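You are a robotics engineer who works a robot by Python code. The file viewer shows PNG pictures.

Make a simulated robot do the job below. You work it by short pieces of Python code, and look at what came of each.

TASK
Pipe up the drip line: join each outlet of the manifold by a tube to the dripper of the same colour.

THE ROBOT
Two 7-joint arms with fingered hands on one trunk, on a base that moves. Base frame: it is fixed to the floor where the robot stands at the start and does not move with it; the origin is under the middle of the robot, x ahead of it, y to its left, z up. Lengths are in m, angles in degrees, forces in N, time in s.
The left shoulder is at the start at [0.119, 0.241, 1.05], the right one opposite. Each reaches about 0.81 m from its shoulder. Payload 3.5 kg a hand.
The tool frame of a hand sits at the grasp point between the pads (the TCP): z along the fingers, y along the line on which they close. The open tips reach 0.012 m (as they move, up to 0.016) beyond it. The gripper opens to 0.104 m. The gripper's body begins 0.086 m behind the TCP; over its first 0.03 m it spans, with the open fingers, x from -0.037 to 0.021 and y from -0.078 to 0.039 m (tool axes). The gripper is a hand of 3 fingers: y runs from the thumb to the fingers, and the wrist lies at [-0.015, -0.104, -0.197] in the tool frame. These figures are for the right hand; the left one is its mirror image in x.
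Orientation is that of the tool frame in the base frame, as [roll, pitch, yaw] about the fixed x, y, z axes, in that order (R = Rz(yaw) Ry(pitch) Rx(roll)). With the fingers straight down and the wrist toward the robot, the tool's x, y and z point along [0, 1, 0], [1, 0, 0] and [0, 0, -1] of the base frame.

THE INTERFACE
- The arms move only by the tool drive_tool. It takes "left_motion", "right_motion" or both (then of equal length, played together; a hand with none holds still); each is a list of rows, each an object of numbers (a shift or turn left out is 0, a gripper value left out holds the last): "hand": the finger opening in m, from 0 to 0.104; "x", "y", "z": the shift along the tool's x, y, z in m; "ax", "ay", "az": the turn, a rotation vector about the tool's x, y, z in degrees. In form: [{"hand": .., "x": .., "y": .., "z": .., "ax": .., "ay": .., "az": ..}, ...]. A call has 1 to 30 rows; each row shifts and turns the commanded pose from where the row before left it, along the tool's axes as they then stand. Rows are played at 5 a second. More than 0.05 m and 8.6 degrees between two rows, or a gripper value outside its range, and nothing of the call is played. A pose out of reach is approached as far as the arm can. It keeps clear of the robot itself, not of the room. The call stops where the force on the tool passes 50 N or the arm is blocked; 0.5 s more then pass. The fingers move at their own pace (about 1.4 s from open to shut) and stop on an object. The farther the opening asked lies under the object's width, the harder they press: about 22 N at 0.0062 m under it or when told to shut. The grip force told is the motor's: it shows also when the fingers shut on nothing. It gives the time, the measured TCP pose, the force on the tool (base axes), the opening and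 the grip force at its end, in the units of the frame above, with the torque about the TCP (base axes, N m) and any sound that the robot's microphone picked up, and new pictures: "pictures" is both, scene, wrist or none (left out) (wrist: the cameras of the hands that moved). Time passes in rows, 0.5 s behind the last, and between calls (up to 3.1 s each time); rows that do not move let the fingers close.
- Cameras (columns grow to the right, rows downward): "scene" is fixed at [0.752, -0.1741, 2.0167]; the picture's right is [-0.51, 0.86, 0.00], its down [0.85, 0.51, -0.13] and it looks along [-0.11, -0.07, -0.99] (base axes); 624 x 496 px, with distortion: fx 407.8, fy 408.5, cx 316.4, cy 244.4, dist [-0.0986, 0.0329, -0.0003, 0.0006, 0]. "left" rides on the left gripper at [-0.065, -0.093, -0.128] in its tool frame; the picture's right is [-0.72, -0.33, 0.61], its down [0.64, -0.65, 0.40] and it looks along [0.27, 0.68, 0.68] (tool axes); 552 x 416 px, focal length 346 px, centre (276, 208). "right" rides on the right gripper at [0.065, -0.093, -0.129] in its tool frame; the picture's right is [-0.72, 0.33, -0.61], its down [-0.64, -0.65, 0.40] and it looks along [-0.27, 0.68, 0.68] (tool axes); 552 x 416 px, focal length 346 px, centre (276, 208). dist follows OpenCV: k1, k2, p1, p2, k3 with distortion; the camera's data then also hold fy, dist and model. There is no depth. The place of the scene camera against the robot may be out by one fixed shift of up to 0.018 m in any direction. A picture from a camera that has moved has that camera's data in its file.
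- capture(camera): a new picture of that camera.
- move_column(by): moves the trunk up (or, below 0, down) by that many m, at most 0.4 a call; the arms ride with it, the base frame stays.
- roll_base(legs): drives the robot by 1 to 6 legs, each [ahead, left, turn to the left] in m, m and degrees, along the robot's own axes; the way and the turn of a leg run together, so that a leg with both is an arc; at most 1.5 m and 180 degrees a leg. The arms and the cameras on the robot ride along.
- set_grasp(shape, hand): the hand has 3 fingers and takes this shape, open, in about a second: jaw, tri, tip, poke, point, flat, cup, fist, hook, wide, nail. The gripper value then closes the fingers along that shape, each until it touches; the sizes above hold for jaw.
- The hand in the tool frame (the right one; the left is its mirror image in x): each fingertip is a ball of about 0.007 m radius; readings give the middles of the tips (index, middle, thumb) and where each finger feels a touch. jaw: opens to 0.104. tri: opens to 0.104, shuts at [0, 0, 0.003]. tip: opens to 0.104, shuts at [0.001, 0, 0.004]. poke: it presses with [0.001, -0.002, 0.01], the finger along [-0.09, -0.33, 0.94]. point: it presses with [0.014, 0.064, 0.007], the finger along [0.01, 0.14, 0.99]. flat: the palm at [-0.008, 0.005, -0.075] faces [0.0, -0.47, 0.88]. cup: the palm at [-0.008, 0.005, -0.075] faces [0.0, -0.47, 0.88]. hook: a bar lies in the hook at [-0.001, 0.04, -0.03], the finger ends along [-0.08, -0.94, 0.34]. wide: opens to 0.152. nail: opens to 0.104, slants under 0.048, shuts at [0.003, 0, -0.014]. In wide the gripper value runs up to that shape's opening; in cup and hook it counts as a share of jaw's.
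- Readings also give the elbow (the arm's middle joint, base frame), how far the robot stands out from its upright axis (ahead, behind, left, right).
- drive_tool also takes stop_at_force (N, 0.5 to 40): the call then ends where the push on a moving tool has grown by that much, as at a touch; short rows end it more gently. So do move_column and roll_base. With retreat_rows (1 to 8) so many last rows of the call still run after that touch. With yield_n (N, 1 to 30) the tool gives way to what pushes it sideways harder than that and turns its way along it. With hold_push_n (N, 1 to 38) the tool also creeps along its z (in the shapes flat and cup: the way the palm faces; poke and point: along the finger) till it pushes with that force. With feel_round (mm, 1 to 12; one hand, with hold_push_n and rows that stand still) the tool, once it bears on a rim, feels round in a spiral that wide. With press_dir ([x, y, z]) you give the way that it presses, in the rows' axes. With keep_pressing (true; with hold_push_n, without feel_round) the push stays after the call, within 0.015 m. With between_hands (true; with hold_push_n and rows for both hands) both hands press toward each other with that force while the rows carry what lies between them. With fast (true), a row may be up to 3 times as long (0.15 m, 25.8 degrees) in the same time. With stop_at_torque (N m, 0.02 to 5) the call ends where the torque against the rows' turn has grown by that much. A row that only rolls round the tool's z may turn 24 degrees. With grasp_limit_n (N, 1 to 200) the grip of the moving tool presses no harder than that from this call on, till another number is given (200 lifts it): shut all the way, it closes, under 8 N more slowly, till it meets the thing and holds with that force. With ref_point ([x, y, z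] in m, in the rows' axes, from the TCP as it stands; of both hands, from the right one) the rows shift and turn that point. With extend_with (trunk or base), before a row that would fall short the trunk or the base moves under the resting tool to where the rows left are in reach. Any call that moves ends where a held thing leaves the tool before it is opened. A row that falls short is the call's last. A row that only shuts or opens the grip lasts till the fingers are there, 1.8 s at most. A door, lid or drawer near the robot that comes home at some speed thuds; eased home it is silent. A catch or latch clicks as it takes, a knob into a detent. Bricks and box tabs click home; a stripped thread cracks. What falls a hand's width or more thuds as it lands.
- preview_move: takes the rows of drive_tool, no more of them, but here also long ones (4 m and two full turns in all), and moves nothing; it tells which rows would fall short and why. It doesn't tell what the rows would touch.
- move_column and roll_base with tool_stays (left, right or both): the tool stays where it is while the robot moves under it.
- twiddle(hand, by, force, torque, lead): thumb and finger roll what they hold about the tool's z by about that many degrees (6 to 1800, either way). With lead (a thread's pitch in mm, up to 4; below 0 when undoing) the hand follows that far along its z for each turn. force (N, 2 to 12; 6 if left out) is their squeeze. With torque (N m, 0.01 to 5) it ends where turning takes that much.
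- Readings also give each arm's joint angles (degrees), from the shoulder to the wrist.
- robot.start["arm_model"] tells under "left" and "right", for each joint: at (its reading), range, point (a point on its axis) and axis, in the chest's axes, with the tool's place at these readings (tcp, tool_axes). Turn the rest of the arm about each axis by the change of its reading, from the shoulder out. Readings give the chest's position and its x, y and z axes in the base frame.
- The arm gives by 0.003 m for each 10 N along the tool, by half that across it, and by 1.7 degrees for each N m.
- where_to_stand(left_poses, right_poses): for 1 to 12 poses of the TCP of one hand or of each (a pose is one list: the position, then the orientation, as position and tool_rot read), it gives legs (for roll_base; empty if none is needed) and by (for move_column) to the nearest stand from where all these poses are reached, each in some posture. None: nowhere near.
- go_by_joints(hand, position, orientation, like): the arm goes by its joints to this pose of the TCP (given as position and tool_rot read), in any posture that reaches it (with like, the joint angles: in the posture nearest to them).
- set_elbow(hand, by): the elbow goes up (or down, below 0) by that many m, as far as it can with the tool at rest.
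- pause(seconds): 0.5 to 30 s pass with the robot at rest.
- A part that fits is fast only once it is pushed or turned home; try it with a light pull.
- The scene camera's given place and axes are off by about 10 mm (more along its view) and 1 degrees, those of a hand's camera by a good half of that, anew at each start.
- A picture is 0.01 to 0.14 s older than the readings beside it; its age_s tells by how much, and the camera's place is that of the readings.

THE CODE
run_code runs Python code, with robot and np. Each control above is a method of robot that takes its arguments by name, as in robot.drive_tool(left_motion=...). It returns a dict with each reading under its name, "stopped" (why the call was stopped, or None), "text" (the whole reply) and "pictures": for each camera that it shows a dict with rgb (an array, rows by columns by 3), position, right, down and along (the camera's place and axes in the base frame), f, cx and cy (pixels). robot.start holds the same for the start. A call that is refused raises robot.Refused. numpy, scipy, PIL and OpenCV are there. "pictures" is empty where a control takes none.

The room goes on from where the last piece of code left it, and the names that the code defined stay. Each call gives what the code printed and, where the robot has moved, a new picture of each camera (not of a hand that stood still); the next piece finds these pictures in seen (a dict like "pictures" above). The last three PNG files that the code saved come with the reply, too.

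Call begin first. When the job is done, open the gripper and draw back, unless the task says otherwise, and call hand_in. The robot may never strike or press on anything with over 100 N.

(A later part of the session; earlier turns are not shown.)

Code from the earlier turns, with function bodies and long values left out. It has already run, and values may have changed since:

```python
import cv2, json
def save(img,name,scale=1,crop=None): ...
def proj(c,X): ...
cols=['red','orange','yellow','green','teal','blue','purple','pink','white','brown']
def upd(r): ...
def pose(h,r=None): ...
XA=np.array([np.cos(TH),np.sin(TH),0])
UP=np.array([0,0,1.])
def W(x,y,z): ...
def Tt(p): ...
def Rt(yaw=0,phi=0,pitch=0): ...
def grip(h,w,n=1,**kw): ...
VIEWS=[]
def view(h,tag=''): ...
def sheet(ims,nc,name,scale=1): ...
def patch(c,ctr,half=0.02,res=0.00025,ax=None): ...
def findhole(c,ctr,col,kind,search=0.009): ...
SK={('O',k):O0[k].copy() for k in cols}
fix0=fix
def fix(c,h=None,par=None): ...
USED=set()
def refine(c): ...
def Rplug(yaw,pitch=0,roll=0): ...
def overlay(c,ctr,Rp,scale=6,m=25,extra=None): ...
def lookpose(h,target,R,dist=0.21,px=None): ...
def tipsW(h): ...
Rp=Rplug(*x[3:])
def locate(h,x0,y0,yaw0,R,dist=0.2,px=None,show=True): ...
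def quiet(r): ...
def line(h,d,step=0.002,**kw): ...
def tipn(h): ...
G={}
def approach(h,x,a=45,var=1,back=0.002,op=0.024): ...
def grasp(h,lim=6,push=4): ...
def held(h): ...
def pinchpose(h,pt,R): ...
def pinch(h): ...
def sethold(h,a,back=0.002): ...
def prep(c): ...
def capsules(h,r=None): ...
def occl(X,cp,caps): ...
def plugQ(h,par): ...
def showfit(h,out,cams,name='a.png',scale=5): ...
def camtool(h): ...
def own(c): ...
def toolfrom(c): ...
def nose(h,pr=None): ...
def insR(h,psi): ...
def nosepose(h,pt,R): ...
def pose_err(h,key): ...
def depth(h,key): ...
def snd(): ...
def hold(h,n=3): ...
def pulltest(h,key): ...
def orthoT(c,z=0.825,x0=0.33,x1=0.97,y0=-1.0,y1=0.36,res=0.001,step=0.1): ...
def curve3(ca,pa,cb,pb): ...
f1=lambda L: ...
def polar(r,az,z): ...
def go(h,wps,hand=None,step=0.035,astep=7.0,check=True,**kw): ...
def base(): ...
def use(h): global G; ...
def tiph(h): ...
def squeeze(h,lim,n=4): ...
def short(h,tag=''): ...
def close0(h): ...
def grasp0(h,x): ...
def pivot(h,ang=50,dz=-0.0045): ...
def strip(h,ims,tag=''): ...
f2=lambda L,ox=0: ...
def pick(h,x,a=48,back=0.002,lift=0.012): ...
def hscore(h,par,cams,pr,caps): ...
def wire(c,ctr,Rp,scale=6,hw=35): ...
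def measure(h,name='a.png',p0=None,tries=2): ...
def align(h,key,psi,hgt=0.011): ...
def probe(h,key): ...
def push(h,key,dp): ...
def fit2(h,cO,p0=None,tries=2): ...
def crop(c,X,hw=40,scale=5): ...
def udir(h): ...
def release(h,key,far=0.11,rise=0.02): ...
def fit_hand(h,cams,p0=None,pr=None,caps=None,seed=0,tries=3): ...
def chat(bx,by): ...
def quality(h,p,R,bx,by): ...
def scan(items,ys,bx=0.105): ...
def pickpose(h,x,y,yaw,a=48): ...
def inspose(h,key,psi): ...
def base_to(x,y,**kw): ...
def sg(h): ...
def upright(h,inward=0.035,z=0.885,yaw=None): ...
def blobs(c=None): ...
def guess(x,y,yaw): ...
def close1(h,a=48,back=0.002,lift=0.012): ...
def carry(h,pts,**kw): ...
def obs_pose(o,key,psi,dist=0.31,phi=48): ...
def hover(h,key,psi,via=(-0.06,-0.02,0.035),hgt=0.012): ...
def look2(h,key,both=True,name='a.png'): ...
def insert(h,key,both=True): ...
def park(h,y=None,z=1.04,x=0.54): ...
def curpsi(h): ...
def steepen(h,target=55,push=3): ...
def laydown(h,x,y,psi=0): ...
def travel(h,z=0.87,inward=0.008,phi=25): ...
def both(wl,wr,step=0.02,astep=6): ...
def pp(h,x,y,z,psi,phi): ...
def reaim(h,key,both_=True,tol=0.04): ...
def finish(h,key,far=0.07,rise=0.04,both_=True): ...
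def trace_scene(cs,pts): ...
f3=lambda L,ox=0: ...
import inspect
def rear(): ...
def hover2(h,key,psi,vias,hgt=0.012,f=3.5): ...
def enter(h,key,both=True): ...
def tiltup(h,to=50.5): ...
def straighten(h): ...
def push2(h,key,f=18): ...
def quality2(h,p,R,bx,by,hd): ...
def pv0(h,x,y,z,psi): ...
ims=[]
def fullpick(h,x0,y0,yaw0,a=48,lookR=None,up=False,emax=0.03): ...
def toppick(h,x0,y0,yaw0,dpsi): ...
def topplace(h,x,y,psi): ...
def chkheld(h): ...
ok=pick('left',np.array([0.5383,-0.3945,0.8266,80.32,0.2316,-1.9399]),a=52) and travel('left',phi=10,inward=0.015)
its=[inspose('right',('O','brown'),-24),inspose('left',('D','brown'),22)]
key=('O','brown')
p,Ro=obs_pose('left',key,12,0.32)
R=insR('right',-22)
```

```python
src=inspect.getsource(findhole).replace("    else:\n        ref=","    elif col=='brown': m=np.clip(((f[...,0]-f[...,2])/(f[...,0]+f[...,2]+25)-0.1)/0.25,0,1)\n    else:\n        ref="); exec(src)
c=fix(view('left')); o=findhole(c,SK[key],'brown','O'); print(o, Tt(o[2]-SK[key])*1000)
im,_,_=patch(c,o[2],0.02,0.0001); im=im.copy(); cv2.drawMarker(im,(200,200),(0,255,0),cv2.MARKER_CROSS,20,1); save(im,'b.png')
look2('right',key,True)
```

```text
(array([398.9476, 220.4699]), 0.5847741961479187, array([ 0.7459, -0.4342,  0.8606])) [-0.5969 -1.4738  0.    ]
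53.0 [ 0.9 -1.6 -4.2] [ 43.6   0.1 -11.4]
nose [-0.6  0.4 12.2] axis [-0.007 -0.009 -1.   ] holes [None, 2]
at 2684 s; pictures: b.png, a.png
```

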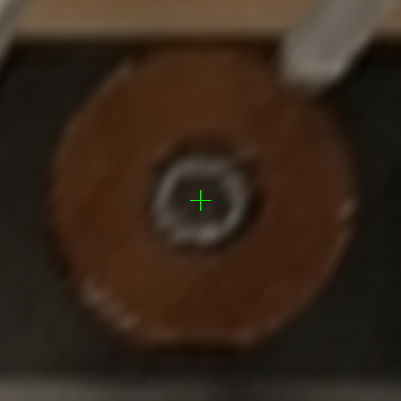

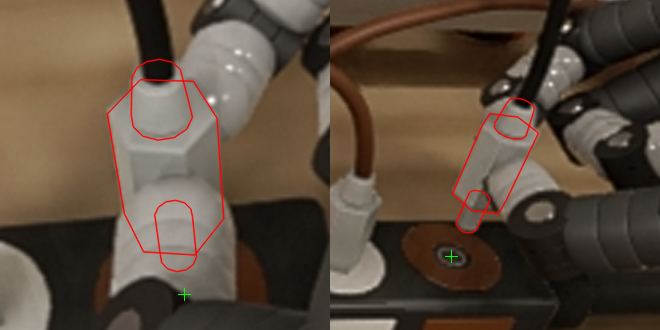

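```python
dp=enter('right',key); ok=False
if dp[2]<-3.5: ok=push2('right',key,16)
c=view('left'); save(crop(fix(c),SK[key]+W(0,-0.0,0.015),40,5),'a.png')
if ok and pulltest('right',key):
    ok=release('right',key,0.04,0.0); print('released',ok)
    p,R=pose('right'); r=go('right',[(p+W(-0.07,-0.03,0.015),None),(W(0.56,-0.68,0.97),None)],step=0.012,stop_at_force=2.5); print(r['stopped'])
use('left'); v,im=measure('left',None,G['par'],1); short('left')
```

```text
55.9 [ 2.1  0.5 -5.5] [ 42.7   0.6 -16.8]
nose [ 0.3 -1.8  1. ] axis [-0.004 -0.029 -1.   ] holes [None, 2]
62.1 [ 2.  -0.5 -4.8] [ 44.    0.6 -11.4]
nose [-1.1  1.2  1.7] axis [ 0.004 -0.006 -1.   ] holes [None, 2]
59.5 [ 2.5 -0.1 -5. ] [ 44.1   0.4 -11.2]
nose [-0.4  0.1  0.8] axis [ 0.001 -0.002 -1.   ] holes [None, 2]
probe True [ 1.  -0.1 -6.3] [] [-0.01  0.01  0.  ]
push True [  0.9   0.3 -14.5] [-4.   0.2  3. ] [-0.    0.05  0.  ] [('heard', 'snap')]
 r gap 23.7 touch [[2.0, 4.9, -10.5], None, [-0.5, -8.5, -10.5]] g 22.3 Fz 3.0 h [53.7, 53.0]
pull: F 0.6 -> -5.7 depth -13.5 -> -11.9 []
off target 0.0038 m 0.2 deg
released True
None
21.9 [ 1.9 -0.7 -3.9] [51.8  0.8  9.3]
 l gap 24.2 touch [[-3.5, 5.8, -12.8], None, [-3.6, -7.7, -11.7]] g 10.3 Fz -0.2 h [118.9, 120.4]
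at 2711 s; pictures: scene, right, a.png
```

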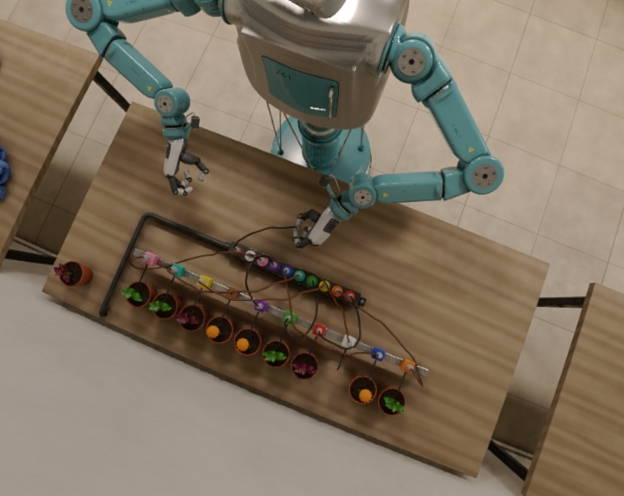

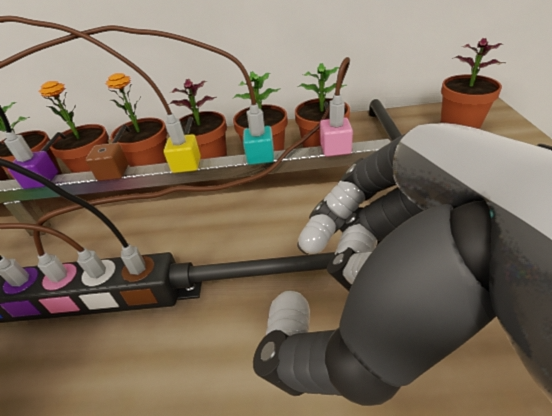

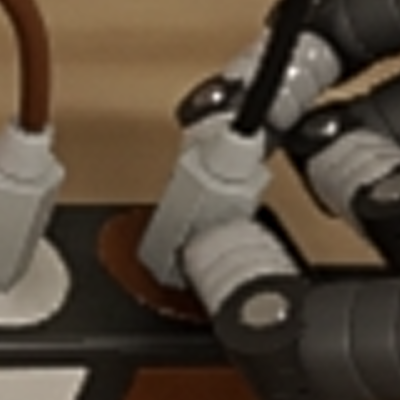

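```python
key=('D','brown')
base_to(0.10,-0.60,tool_stays='left'); chkheld('left')
po,Ro=lookpose('right',SK[key]+0.012*UP,Rt(-8,48),0.42,(142,135)); print(Tt(po))
r=go('right',[(po,Ro)],step=0.025)
use('left')
r=go('left',[pp('left',0.565,-0.45,1.0,14,38),pp('left',0.60,-0.52,1.05,18,36),pp('left',0.67,-0.555,1.06,20,36),pp('left',0.71,-0.555,1.035,20,38)],step=0.015,astep=6,stop_at_force=3.5)
chkheld('left'); v,im=measure('left',None,G['par'],1); short('left')
c=view('right'); save(cv2.resize(c['rgb'][0:300,0:400],None,fx=2.4,fy=2.4,interpolation=cv2.INTER_CUBIC),'a.png')
```

```text
base [ 0.0973 -0.6052  0.45  ]
[ 0.5841 -0.69    0.9749]
22.1 [ 2.6 -1.1 -3.4] [49.4  1.2  7.2]
 l gap 22.6 touch [[-1.9, 6.1, -11.8], None, [-2.7, -8.2, -13.3]] g 9.8 Fz 0.5 h [214.8, 216.0]
at 2727 s; pictures: scene, right, left, a.png
```

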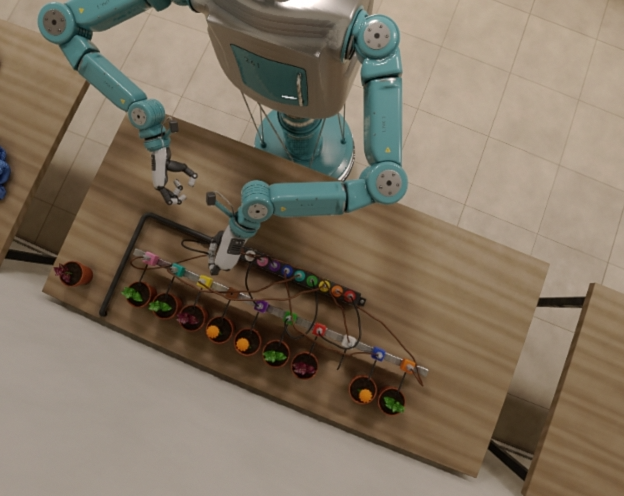

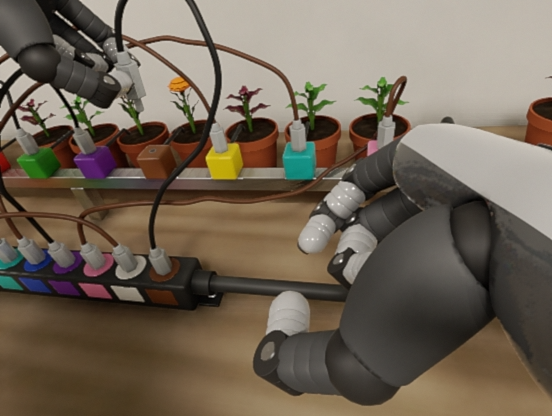

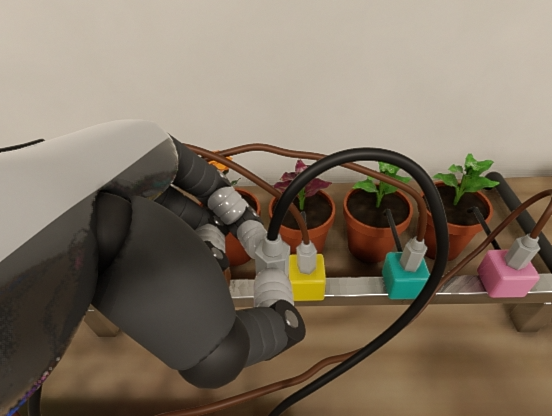

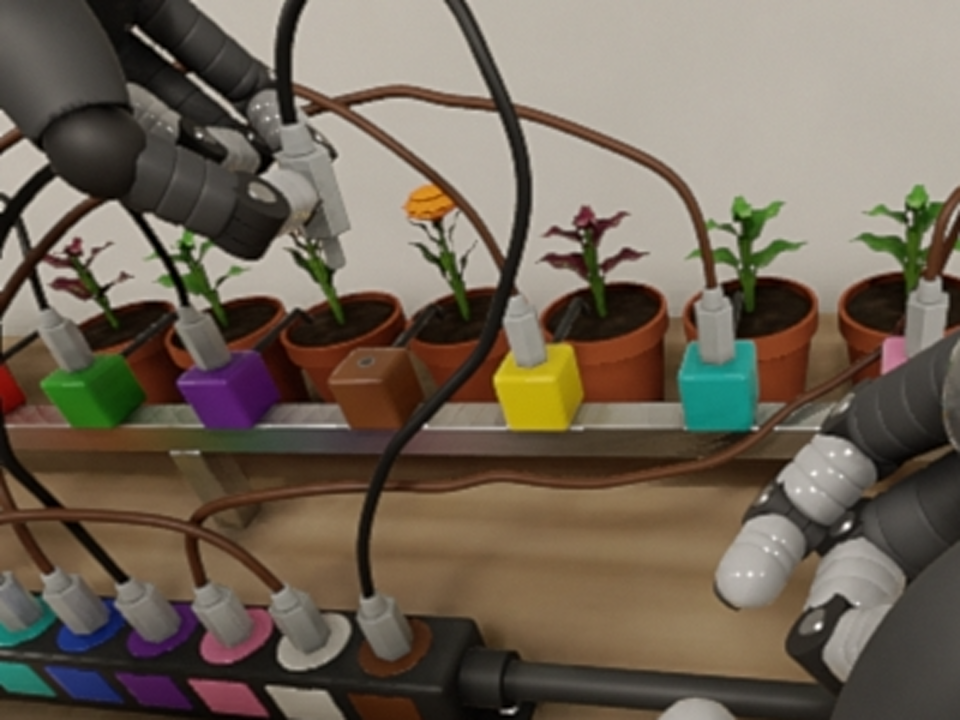

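```python
use('left'); R=insR('left',22)
r=go('left',[nosepose('left',SK[key]+W(-0.07,-0.045,0.028),R),nosepose('left',SK[key]+W(-0.03,-0.02,0.024),R)],step=0.008,stop_at_force=3); print(Tt(r['left_wrist_force']).round(1))
chkheld('left'); v,im=measure('left',None,G['par'],1); short('left')
c=view('right'); save(cv2.resize(c['rgb'][0:300,0:400],None,fx=2.4,fy=2.4,interpolation=cv2.INTER_CUBIC),'a.png')
```

```text
[-0.2  0.4  0.6]
21.9 [ 2.8 -0.9 -3.4] [49.9  0.8  6.6]
 l gap 22.6 touch [[-2.6, 5.4, -11.3], None, [-2.0, -8.2, -12.1]] g 9.5 Fz 0.6 h [153.3, 154.7]
at 2732 s; pictures: scene, left, a.png
```

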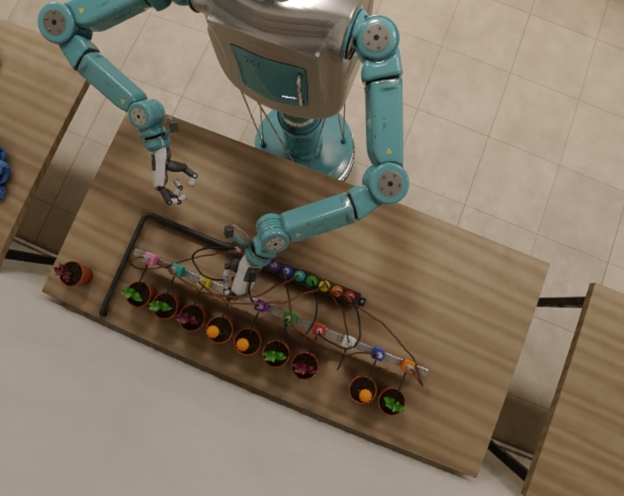

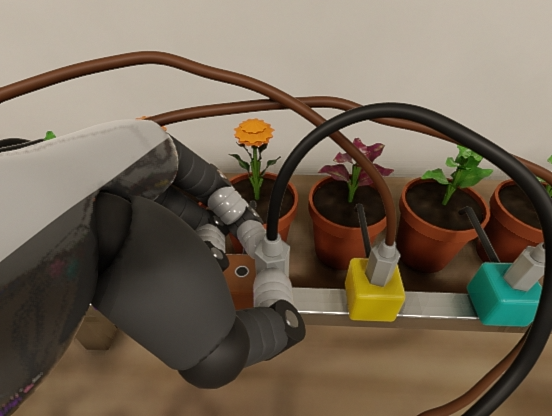

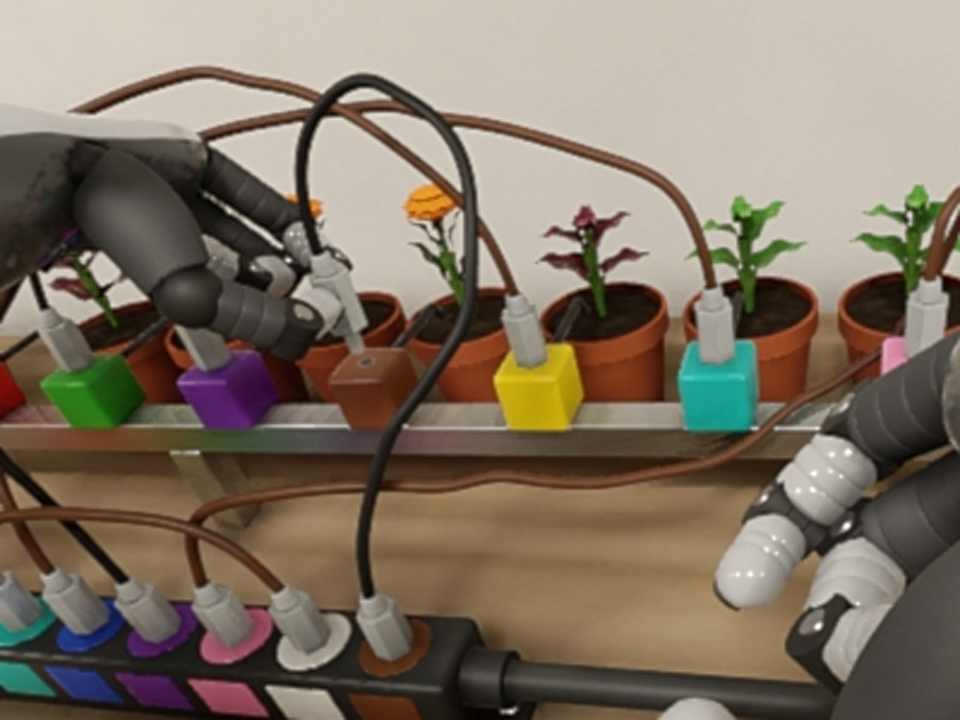

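```python
R=insR('left',22)
r=go('left',[nosepose('left',SK[key]+W(0,0,0.02),R),nosepose('left',SK[key]+W(0,0,0.012),R)],step=0.005,stop_at_force=3); chkheld('left')
r=hold('left'); print(Tt(r['left_wrist_force']).round(1),Tt(r['left_wrist_torque']).round(2))
look2('left',key,True)
```

```text
[-0.6 -0.1  0.4] [ 0.05 -0.04  0.05]
58.4 [ 3.  -1.2 -3.6] [49.5 -1.5  6.8]
nose [-1.7 -1.5 13.6] axis [-0.041 -0.009 -0.999] holes [None, 1]
at 2736 s; pictures: scene, left, a.png
```

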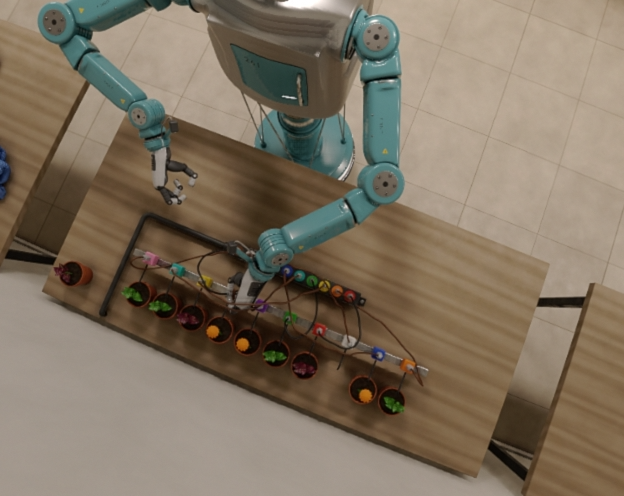

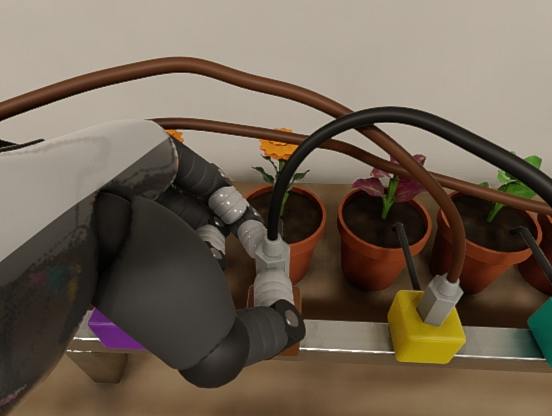

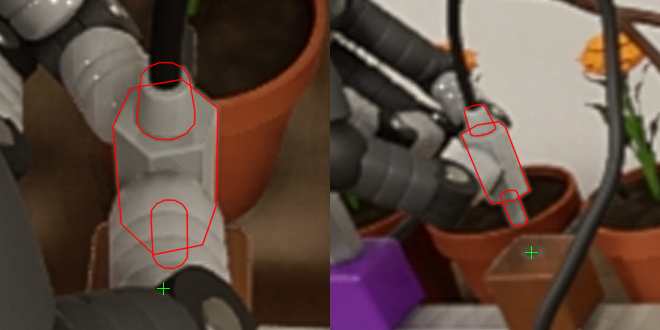

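```python
dp=enter('left',key); r=hold('left'); print(Tt(r['left_wrist_force']).round(1),Tt(r['left_wrist_torque']).round(2))
ok=False
if dp[2]<-3.5:
    straighten('left'); ok=push2('left',key,16)
c=view('right'); save(cv2.resize(c['rgb'][0:300,0:400],None,fx=2.4,fy=2.4,interpolation=cv2.INTER_CUBIC),'a.png')
```

```text
55.4 [ 0.6 -1.4 -3.3] [50.2  1.1  9. ]
nose [1.4 0.7 5.6] axis [ 0.004 -0.003 -1.   ] holes [None, None]
54.5 [ 0.5 -1.3 -3.4] [50.5  1.3  7.9]
nose [-0.8 -0.2  5.7] axis [ 0.01  -0.005 -1.   ] holes [None, None]
probe True [ 0.6  0.3 -1.3] [] [ 0.03 -0.01  0.05]
[-0.2 -2.3  2.9] [0.   0.   0.03]
at 2741 s; pictures: scene, left, a.png
```

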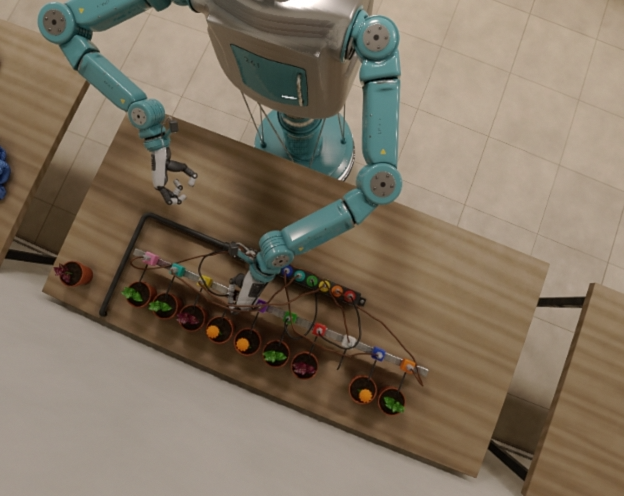

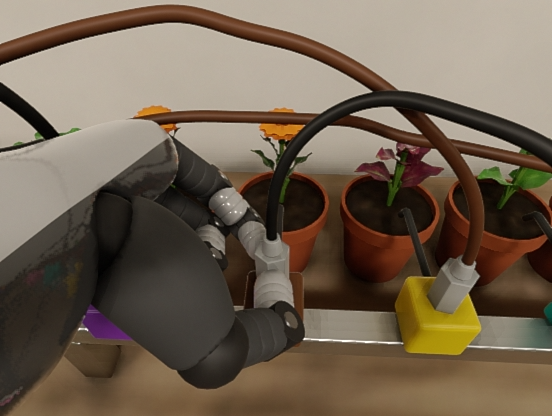

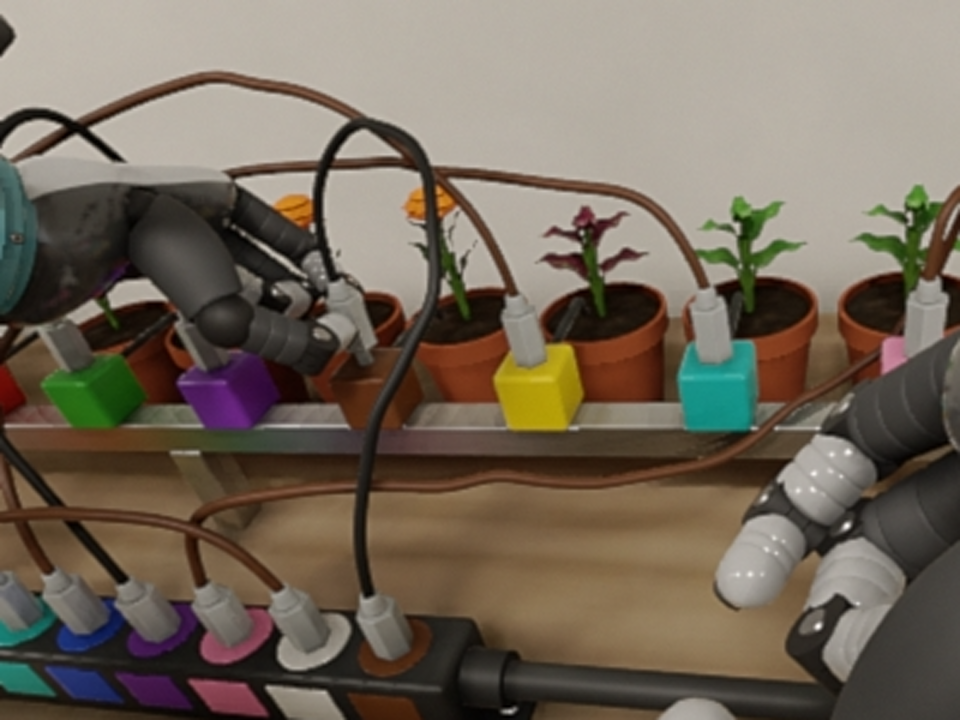

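```python
obs=[v for v in VIEWS if v['tag']=='obs'][-3]; d0=refine(fix(obs)); print(d0.get('nref'),d0.get('dref'))
DREF=d0['dref']
def look3(h,key,name='a.png'):
    use(h); o='left' if h=='right' else 'right'
    c=fix(view(h,'ins')); pr=toolfrom(c); co=fix0(fix(view(o,'obs')),par=np.r_[DREF,0]); cams=[c,co]
    out=fit_hand(h,cams,p0=G['par'],pr=pr,tries=2); showfit(h,out,[c],None); t,Q=G['inhand']; N,n=nose(h,pr); e=N-SK[key]; G['e']=e
    print('nose',(Tt(e)*1000).round(1),'axis',Tt(n).round(3))
    ims=[overlay(cc,pr[0]+pr[1]@t,pr[1]@Q,4,extra=[SK[key]]) for cc in cams]; ims.append(cv2.resize(crop(co,SK[key]+0.005*UP,18,12),ims[0].shape[:2]))
    sheet(ims,3,name); return e
line('left',0.006*UP,0.002)
e=look3('left',key)
```

```text
1 [ 0.0002  0.0003  0.0001 -0.0014  0.0007 -0.0003]
56.0 [ 1.8 -1.8 -3.8] [48.7 -2.6  4. ]
55.9 [ 1.3 -1.7 -3.7] [48.  -0.8  5.7]
nose [-1.4 -0.6  2.5] axis [-0.065 -0.004 -0.998]
at 2743 s; pictures: scene, left, a.png
```

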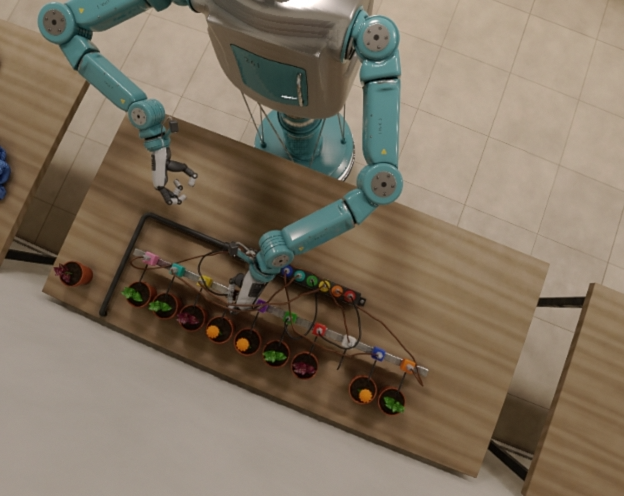

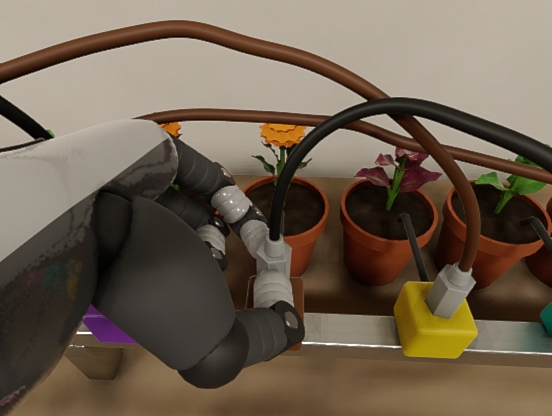

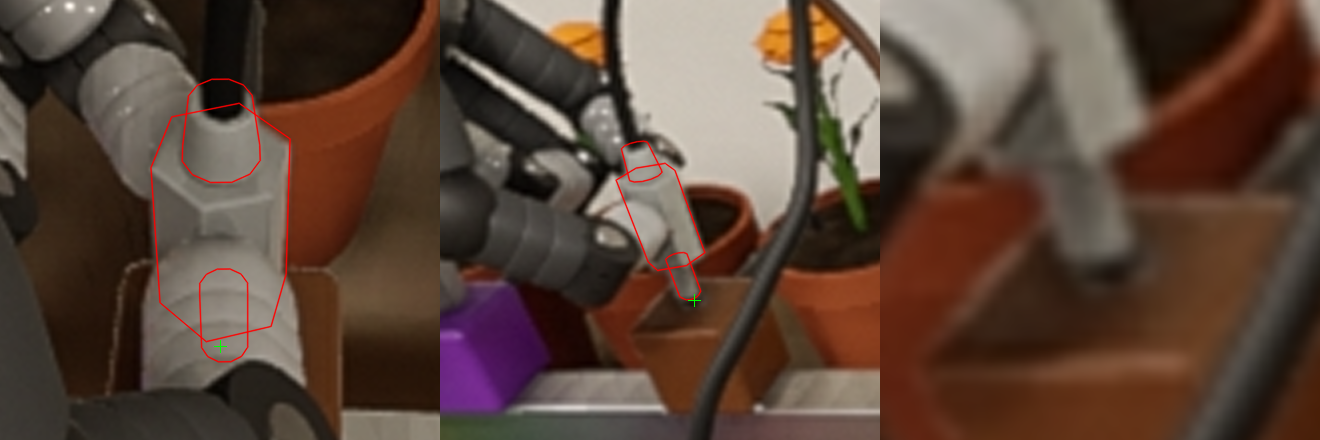

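```python
line('left',W(0.0009,-0.0007,0),0.002)
r=line('left',-0.014*UP,0.0008,stop_at_force=4.5); dp=depth('left',key); r=hold('left'); print(dp,Tt(r['left_wrist_force']).round(1),Tt(r['left_wrist_torque']).round(2),snd())
if -4.0<=dp[2]<-1.5:
    r=line('left',-0.007*UP,0.0007,stop_at_force=5); dp=depth('left',key); print('probe2',dp,Tt(r['left_wrist_force']).round(1))
c=view('right'); save(crop(fix(c),SK[key]+W(0,-0.0,0.012),30,8),'a.png')
```

```text
[-0.5 -1.2 -3.6] [-0.5  1.1  0.8] [ 0.06  0.04 -0.02] []
probe2 [-0.7  0.5 -4. ] [-0.3  0.3  0.2]
at 2749 s; pictures: scene, left, a.png
```

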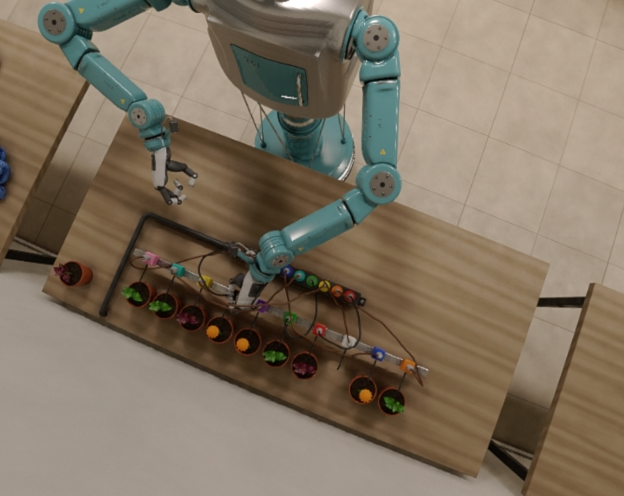

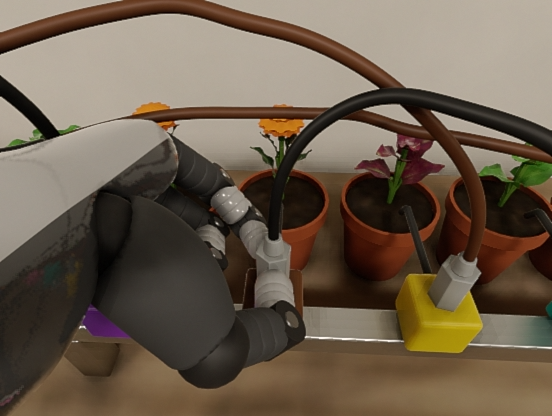

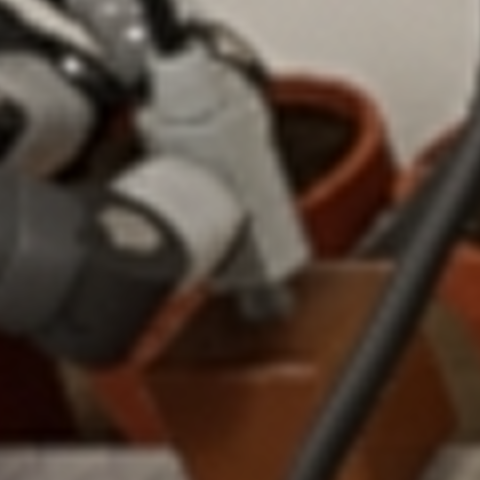

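```python
ok=push2('left',key,17)
c=view('right'); save(crop(fix(c),SK[key]+W(0,-0.0,0.012),30,8),'a.png')
```

```text
push True [ -0.7  -1.  -12.4] [-4.4  1.6  2.6] [-0.   -0.03  0.04] [('heard', 'snap')]
 l gap 24.0 touch [[-1.1, 5.1, -9.1], None, [0.5, -8.6, -10.0]] g 22.0 Fz 2.6 h [119.0, 119.5]
at 2755 s; pictures: scene, left, a.png
```

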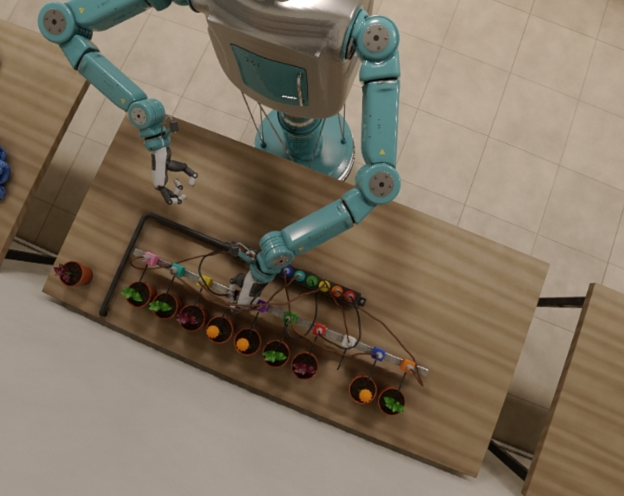

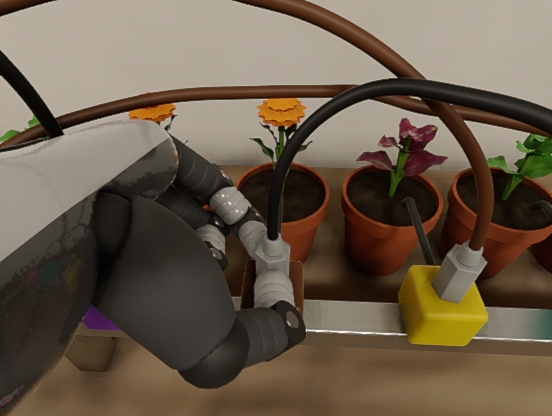

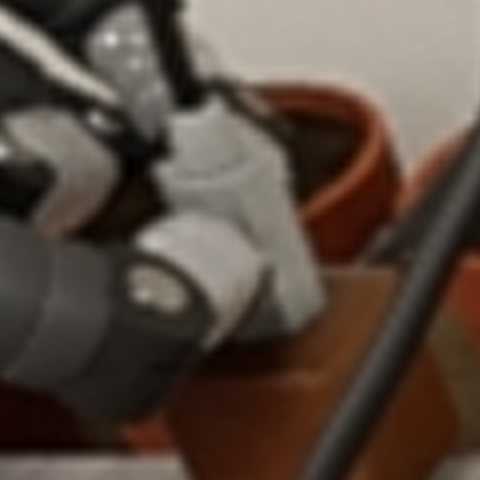

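```python
print(pulltest('left',key))
grip('left',0.026,3); USED.add(key); p,R=pose('left'); u=udir('left')
r=go('left',[(p+0.018*u+0.022*UP,None),(p+0.022*u+0.04*UP,None)],step=0.006,stop_at_force=2.5); print(r['stopped'])
c0=view('right'); c1=c0
if not r['stopped']:
    p,R=pose('left'); r=go('left',[(p+W(-0.04,-0.003,0.008),None),(p+W(-0.09,-0.01,0.03),None)],step=0.006,stop_at_force=2.5); print(r['stopped']); c1=view('right')
sheet([cv2.resize(c['rgb'][0:300,0:330],None,fx=2.1,fy=2.1,interpolation=cv2.INTER_CUBIC) for c in (c0,c1)],2,'a.png')
```

```text
pull: F 0.7 -> -3.7 depth -12.3 -> -9.8 []
True
STOPPED: stopped in row 11 (left hand): the force on the tool changed by as much as was asked; the commanded pose now lies on the row's line, as far along as the tool got
off target 0.0082 m 0.2 deg
stopped in row 11 (left hand): the force on the tool changed by as much as was asked; the commanded pose now lies on the row's line, as far along as the tool got
at 2764 s; pictures: scene, left, a.png
```

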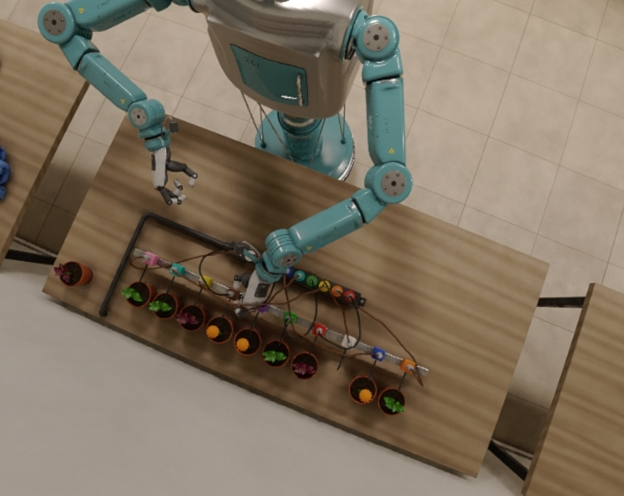

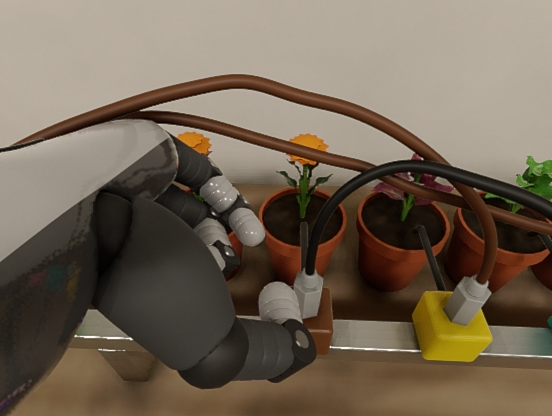

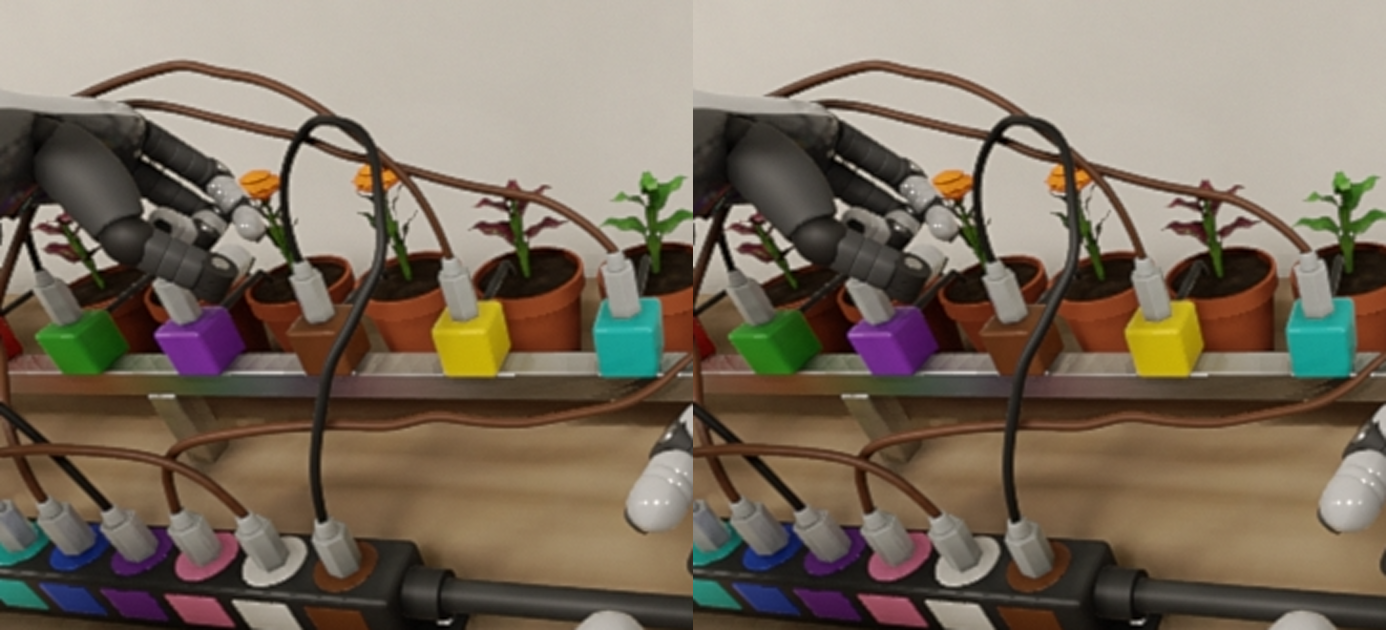

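```python
r=hold('left'); print(Tt(r['left_wrist_force']).round(1))
p,R=pose('left'); r=go('left',[(p+W(-0.025,-0.004,-0.003),None),(p+W(-0.06,-0.02,-0.002),None)],step=0.005,stop_at_force=3); print(r['stopped'],Tt(r['left_wrist_force']).round(1)); c0=view('right'); c1=c0
if not r['stopped']:
    p,R=pose('left'); r=go('left',[(p+W(-0.04,-0.005,0.015),None)],step=0.005,stop_at_force=2.5); print(r['stopped'],Tt(r['left_wrist_force']).round(1)); c1=view('right')
sheet([cv2.resize(c['rgb'][0:300,0:330],None,fx=2.1,fy=2.1,interpolation=cv2.INTER_CUBIC) for c in (c0,c1)],2,'a.png')
```

```text
[-1.  -2.1 -1.1]
None [-1.  -0.1 -0.4]
None [ 0.5  0.7 -0.6]
at 2771 s; pictures: scene, left, a.png
```

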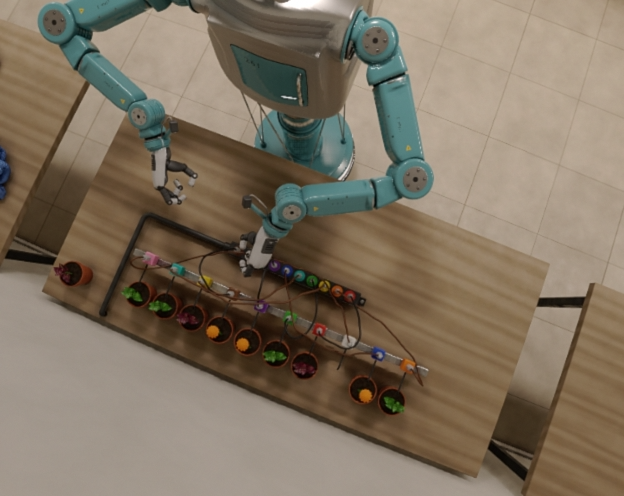

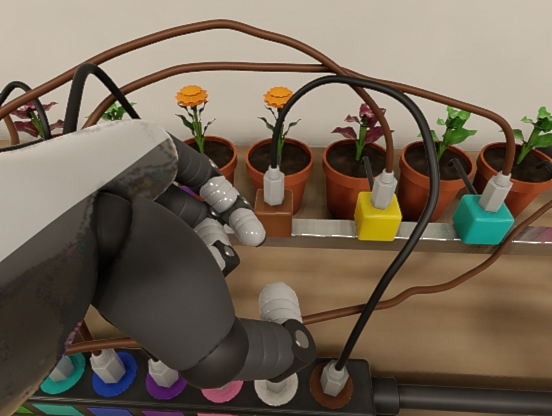

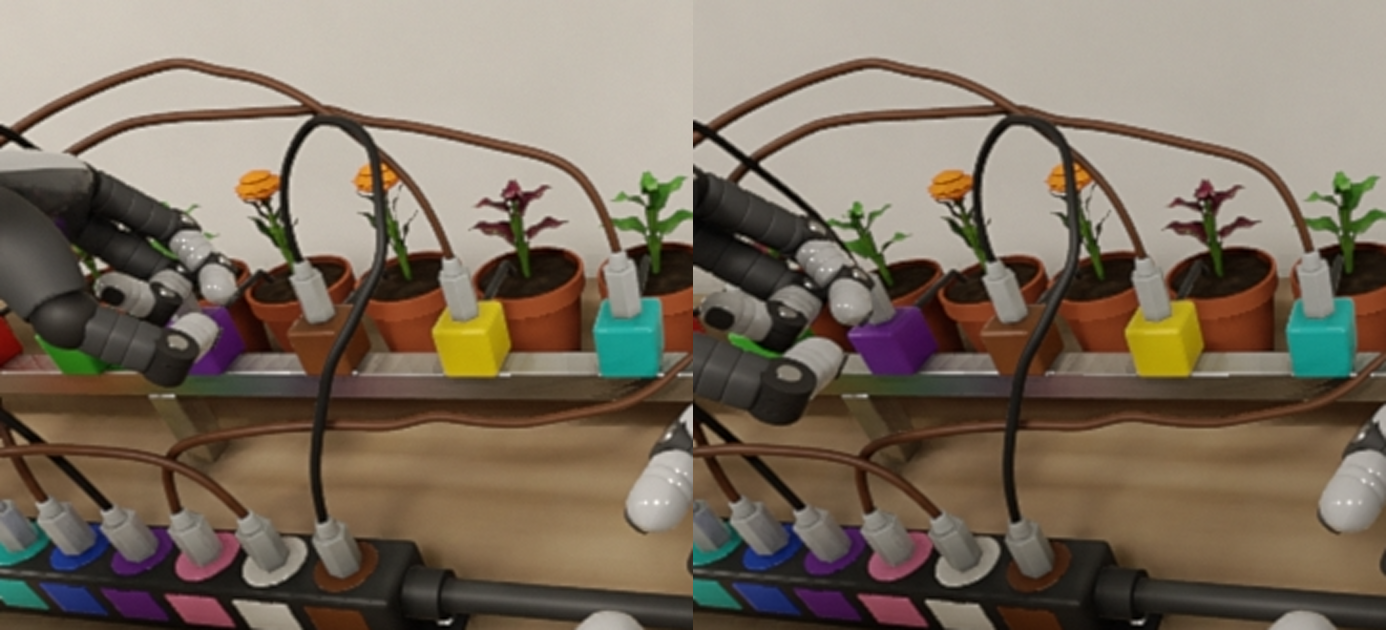

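```python
p,R=pose('left'); r=go('left',[(p+W(-0.06,0.0,0.01),None),(p+W(-0.11,0.04,0.02),None)],step=0.008,stop_at_force=2.5); print(r['stopped'],Tt(r['left_wrist_force']).round(1))
r=go('left',[(W(0.55,-0.25,1.03),Rt(5,-40))],step=0.025)
IN=[]
def shot(h,tgt,psi,dist,px):
    p,R=lookpose(h,W(*tgt),Rt(psi,sg(h)*48),dist,px); print(h,Tt(p).round(3))
    assert Tt(p)[0]<0.60 and p[2]>0.89
    go(h,[(p,R)],step=0.025); upd(robot.pause(seconds=0.5)); c=fix(view(h,'insp')); IN.append(c); return c
c=shot('right',(0.788,-0.62,0.94),-20,0.36,(230,70))
save(cv2.resize(c['rgb'],None,fx=2.4,fy=2.4,interpolation=cv2.INTER_CUBIC),'a.png')
```

```text
None [0.4 1.7 0.6]
right [ 0.554 -0.657  0.918]
at 2781 s; pictures: scene, right, left, a.png
```

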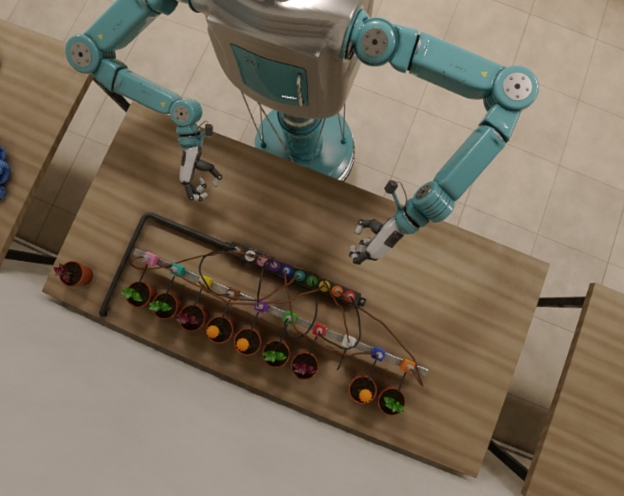

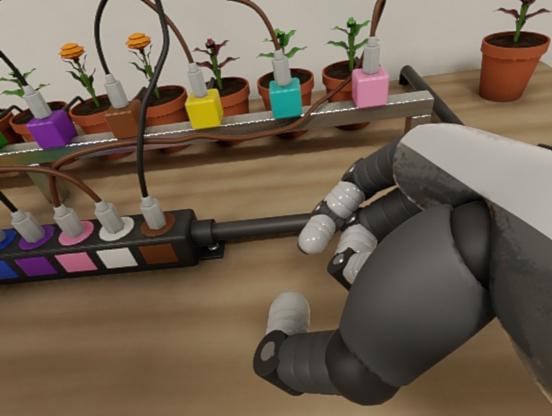

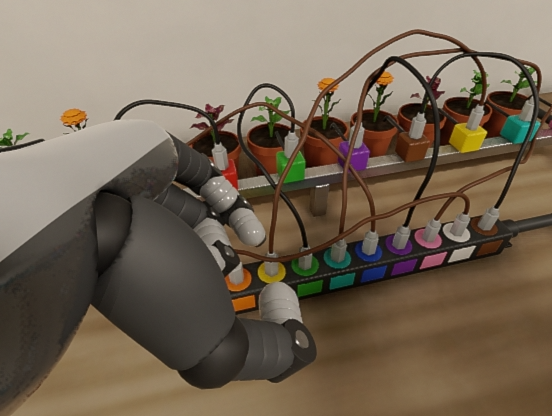

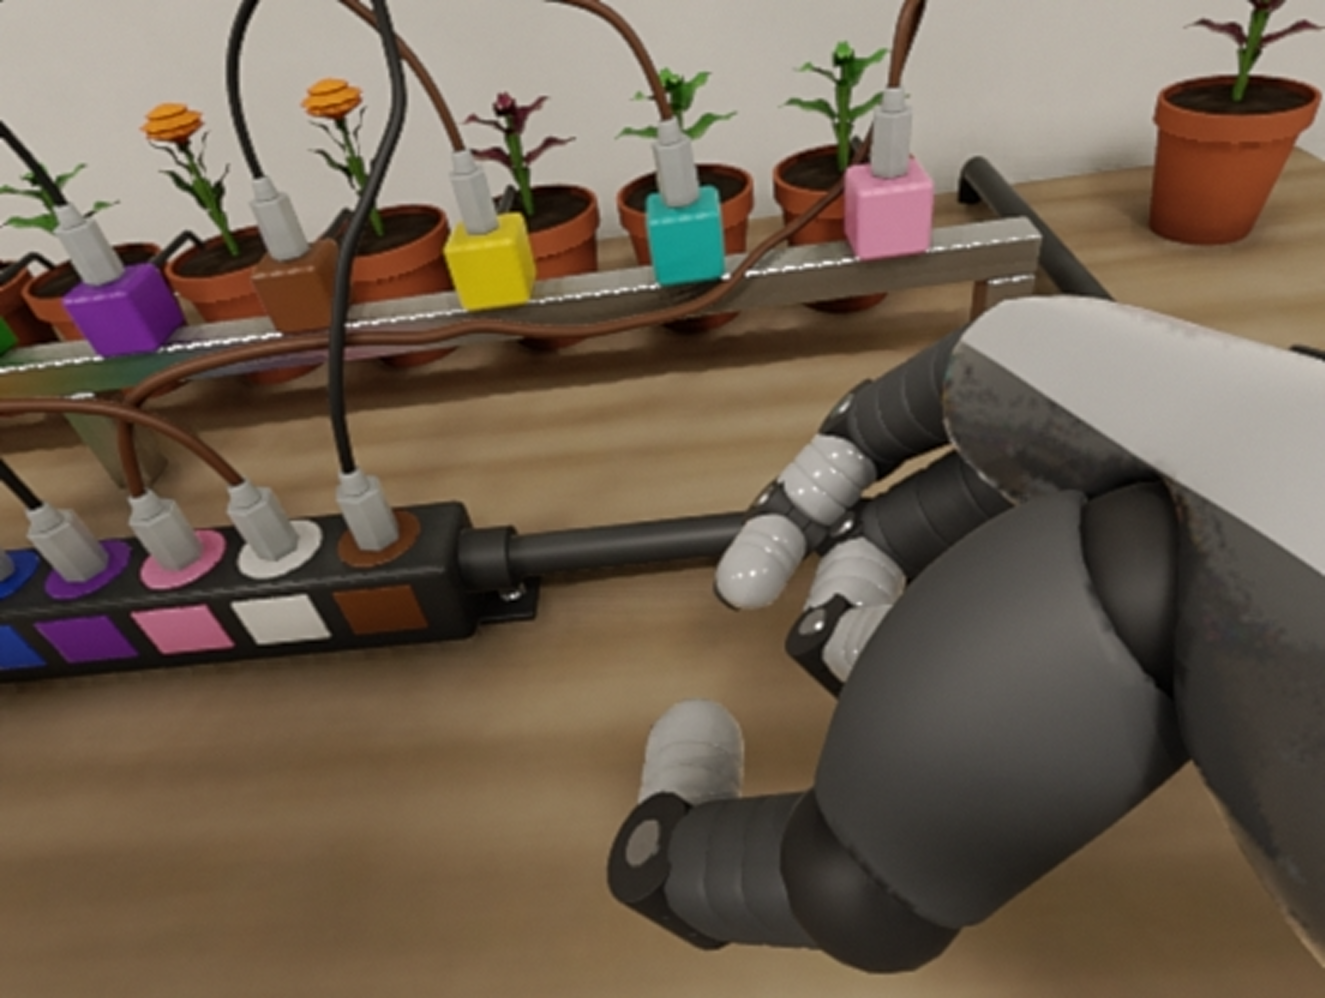

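```python
c=shot('right',(0.673,-0.47,0.88),-22,0.30,(200,110))
r=go('right',[(W(0.55,-0.80,1.03),Rt(0,25))],step=0.025)
base_to(0.10,-0.42)
c=shot('left',(0.788,-0.37,0.94),20,0.36,(322,70))
c=shot('left',(0.673,-0.33,0.88),22,0.30,(352,110))
c=shot('left',(0.673,-0.23,0.88),22,0.30,(352,110))
c=shot('left',(0.788,-0.18,0.94),20,0.36,(322,70))
r=go('left',[(W(0.55,-0.15,1.0),Rt(10,-40))],step=0.025)
base_to(0.10,-0.25)
c=shot('left',(0.788,-0.03,0.94),20,0.36,(322,70))
Rp=Rplug(0,-90,0); ims=[]
cols=['red','orange','yellow','green','teal','blue','purple','pink','white','brown']
for kind in 'OD':
    for col in cols:
        X=SK[(kind,col)]+0.012*UP; best=None
        for c in IN:
            u,v=proj(c,X); d=np.linalg.norm(X-c['position'])
            if not(40<u<512 and 35<v<200): continue
            if (c['hand']=='left' and u<260 and v>105) or (c['hand']=='right' and u>292 and v>105): continue
            s=abs(u-276)+300*d
            if best is None or s<best[0]: best=(s,c)
        im=cv2.resize(overlay(best[1],X,Rp,3),(264,264),interpolation=cv2.INTER_AREA).copy() if best else np.zeros((264,264,3),np.uint8)
        cv2.putText(im,kind+' '+col,(5,20),cv2.FONT_HERSHEY_SIMPLEX,0.6,(255,255,0),2); ims.append(im)
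sheet(ims,5,'a.png')
```

```text
right [ 0.509 -0.521  0.863]
Traceback (most recent call last):
  File "code245", line 1, in <module>
    c=shot('right',(0.673,-0.47,0.88),-22,0.30,(200,110))
  File "code244", line 6, in shot
    assert Tt(p)[0]<0.60 and p[2]>0.89
           ^^^^^^^^^^^^^^^^^^^^^^^^^^^
AssertionError
at 2781 s; pictures: none, as the robot has not moved
```

```python
c=shot('right',(0.673,-0.47,0.885),-22,0.31,(200,165))
r=go('right',[(W(0.55,-0.62,0.98),None),(W(0.56,-0.80,1.03),Rt(0,25))],step=0.025)
base_to(0.08,-0.45)
c=shot('left',(0.788,-0.37,0.94),20,0.36,(322,70))
c=shot('left',(0.673,-0.34,0.885),22,0.31,(352,165))
c=shot('left',(0.673,-0.23,0.885),22,0.31,(352,165))
c=shot('left',(0.788,-0.18,0.94),20,0.36,(322,70))
r=go('left',[(W(0.55,-0.15,1.0),Rt(10,-40))],step=0.025)
base_to(0.08,-0.25)
c=shot('left',(0.788,-0.03,0.94),20,0.36,(322,70))
Rp=Rplug(0,-90,0); ims=[]
cols=['red','orange','yellow','green','teal','blue','purple','pink','white','brown']
for kind in 'OD':
    for col in cols:
        X=SK[(kind,col)]+0.012*UP; best=None
        for c in IN:
            u,v=proj(c,X); d=np.linalg.norm(X-c['position'])
            if not(40<u<512 and 35<v<230): continue
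            if (c['hand']=='left' and u<270 and v>105) or (c['hand']=='right' and u>282 and v>105): continue
            s=abs(u-276)+600*d
            if best is None or s<best[0]: best=(s,c)
        im=cv2.resize(overlay(best[1],X,Rp,3),(264,264),interpolation=cv2.INTER_AREA).copy() if best else np.zeros((264,264,3),np.uint8)
        cv2.putText(im,kind+' '+col,(5,20),cv2.FONT_HERSHEY_SIMPLEX,0.6,(255,255,0),2); ims.append(im)
sheet(ims,5,'a.png')
```

```text
right [ 0.523 -0.531  0.911]
off target 0.0032 m 0.2 deg
base [ 0.0791 -0.4484  0.45  ]
left [ 0.554 -0.333  0.918]
left [ 0.523 -0.279  0.911]
left [ 0.523 -0.169  0.911]
left [ 0.554 -0.143  0.918]
base [ 0.0848 -0.2535  0.45  ]
left [0.554 0.007 0.918]
at 2803 s; pictures: scene, right, left, a.png
```

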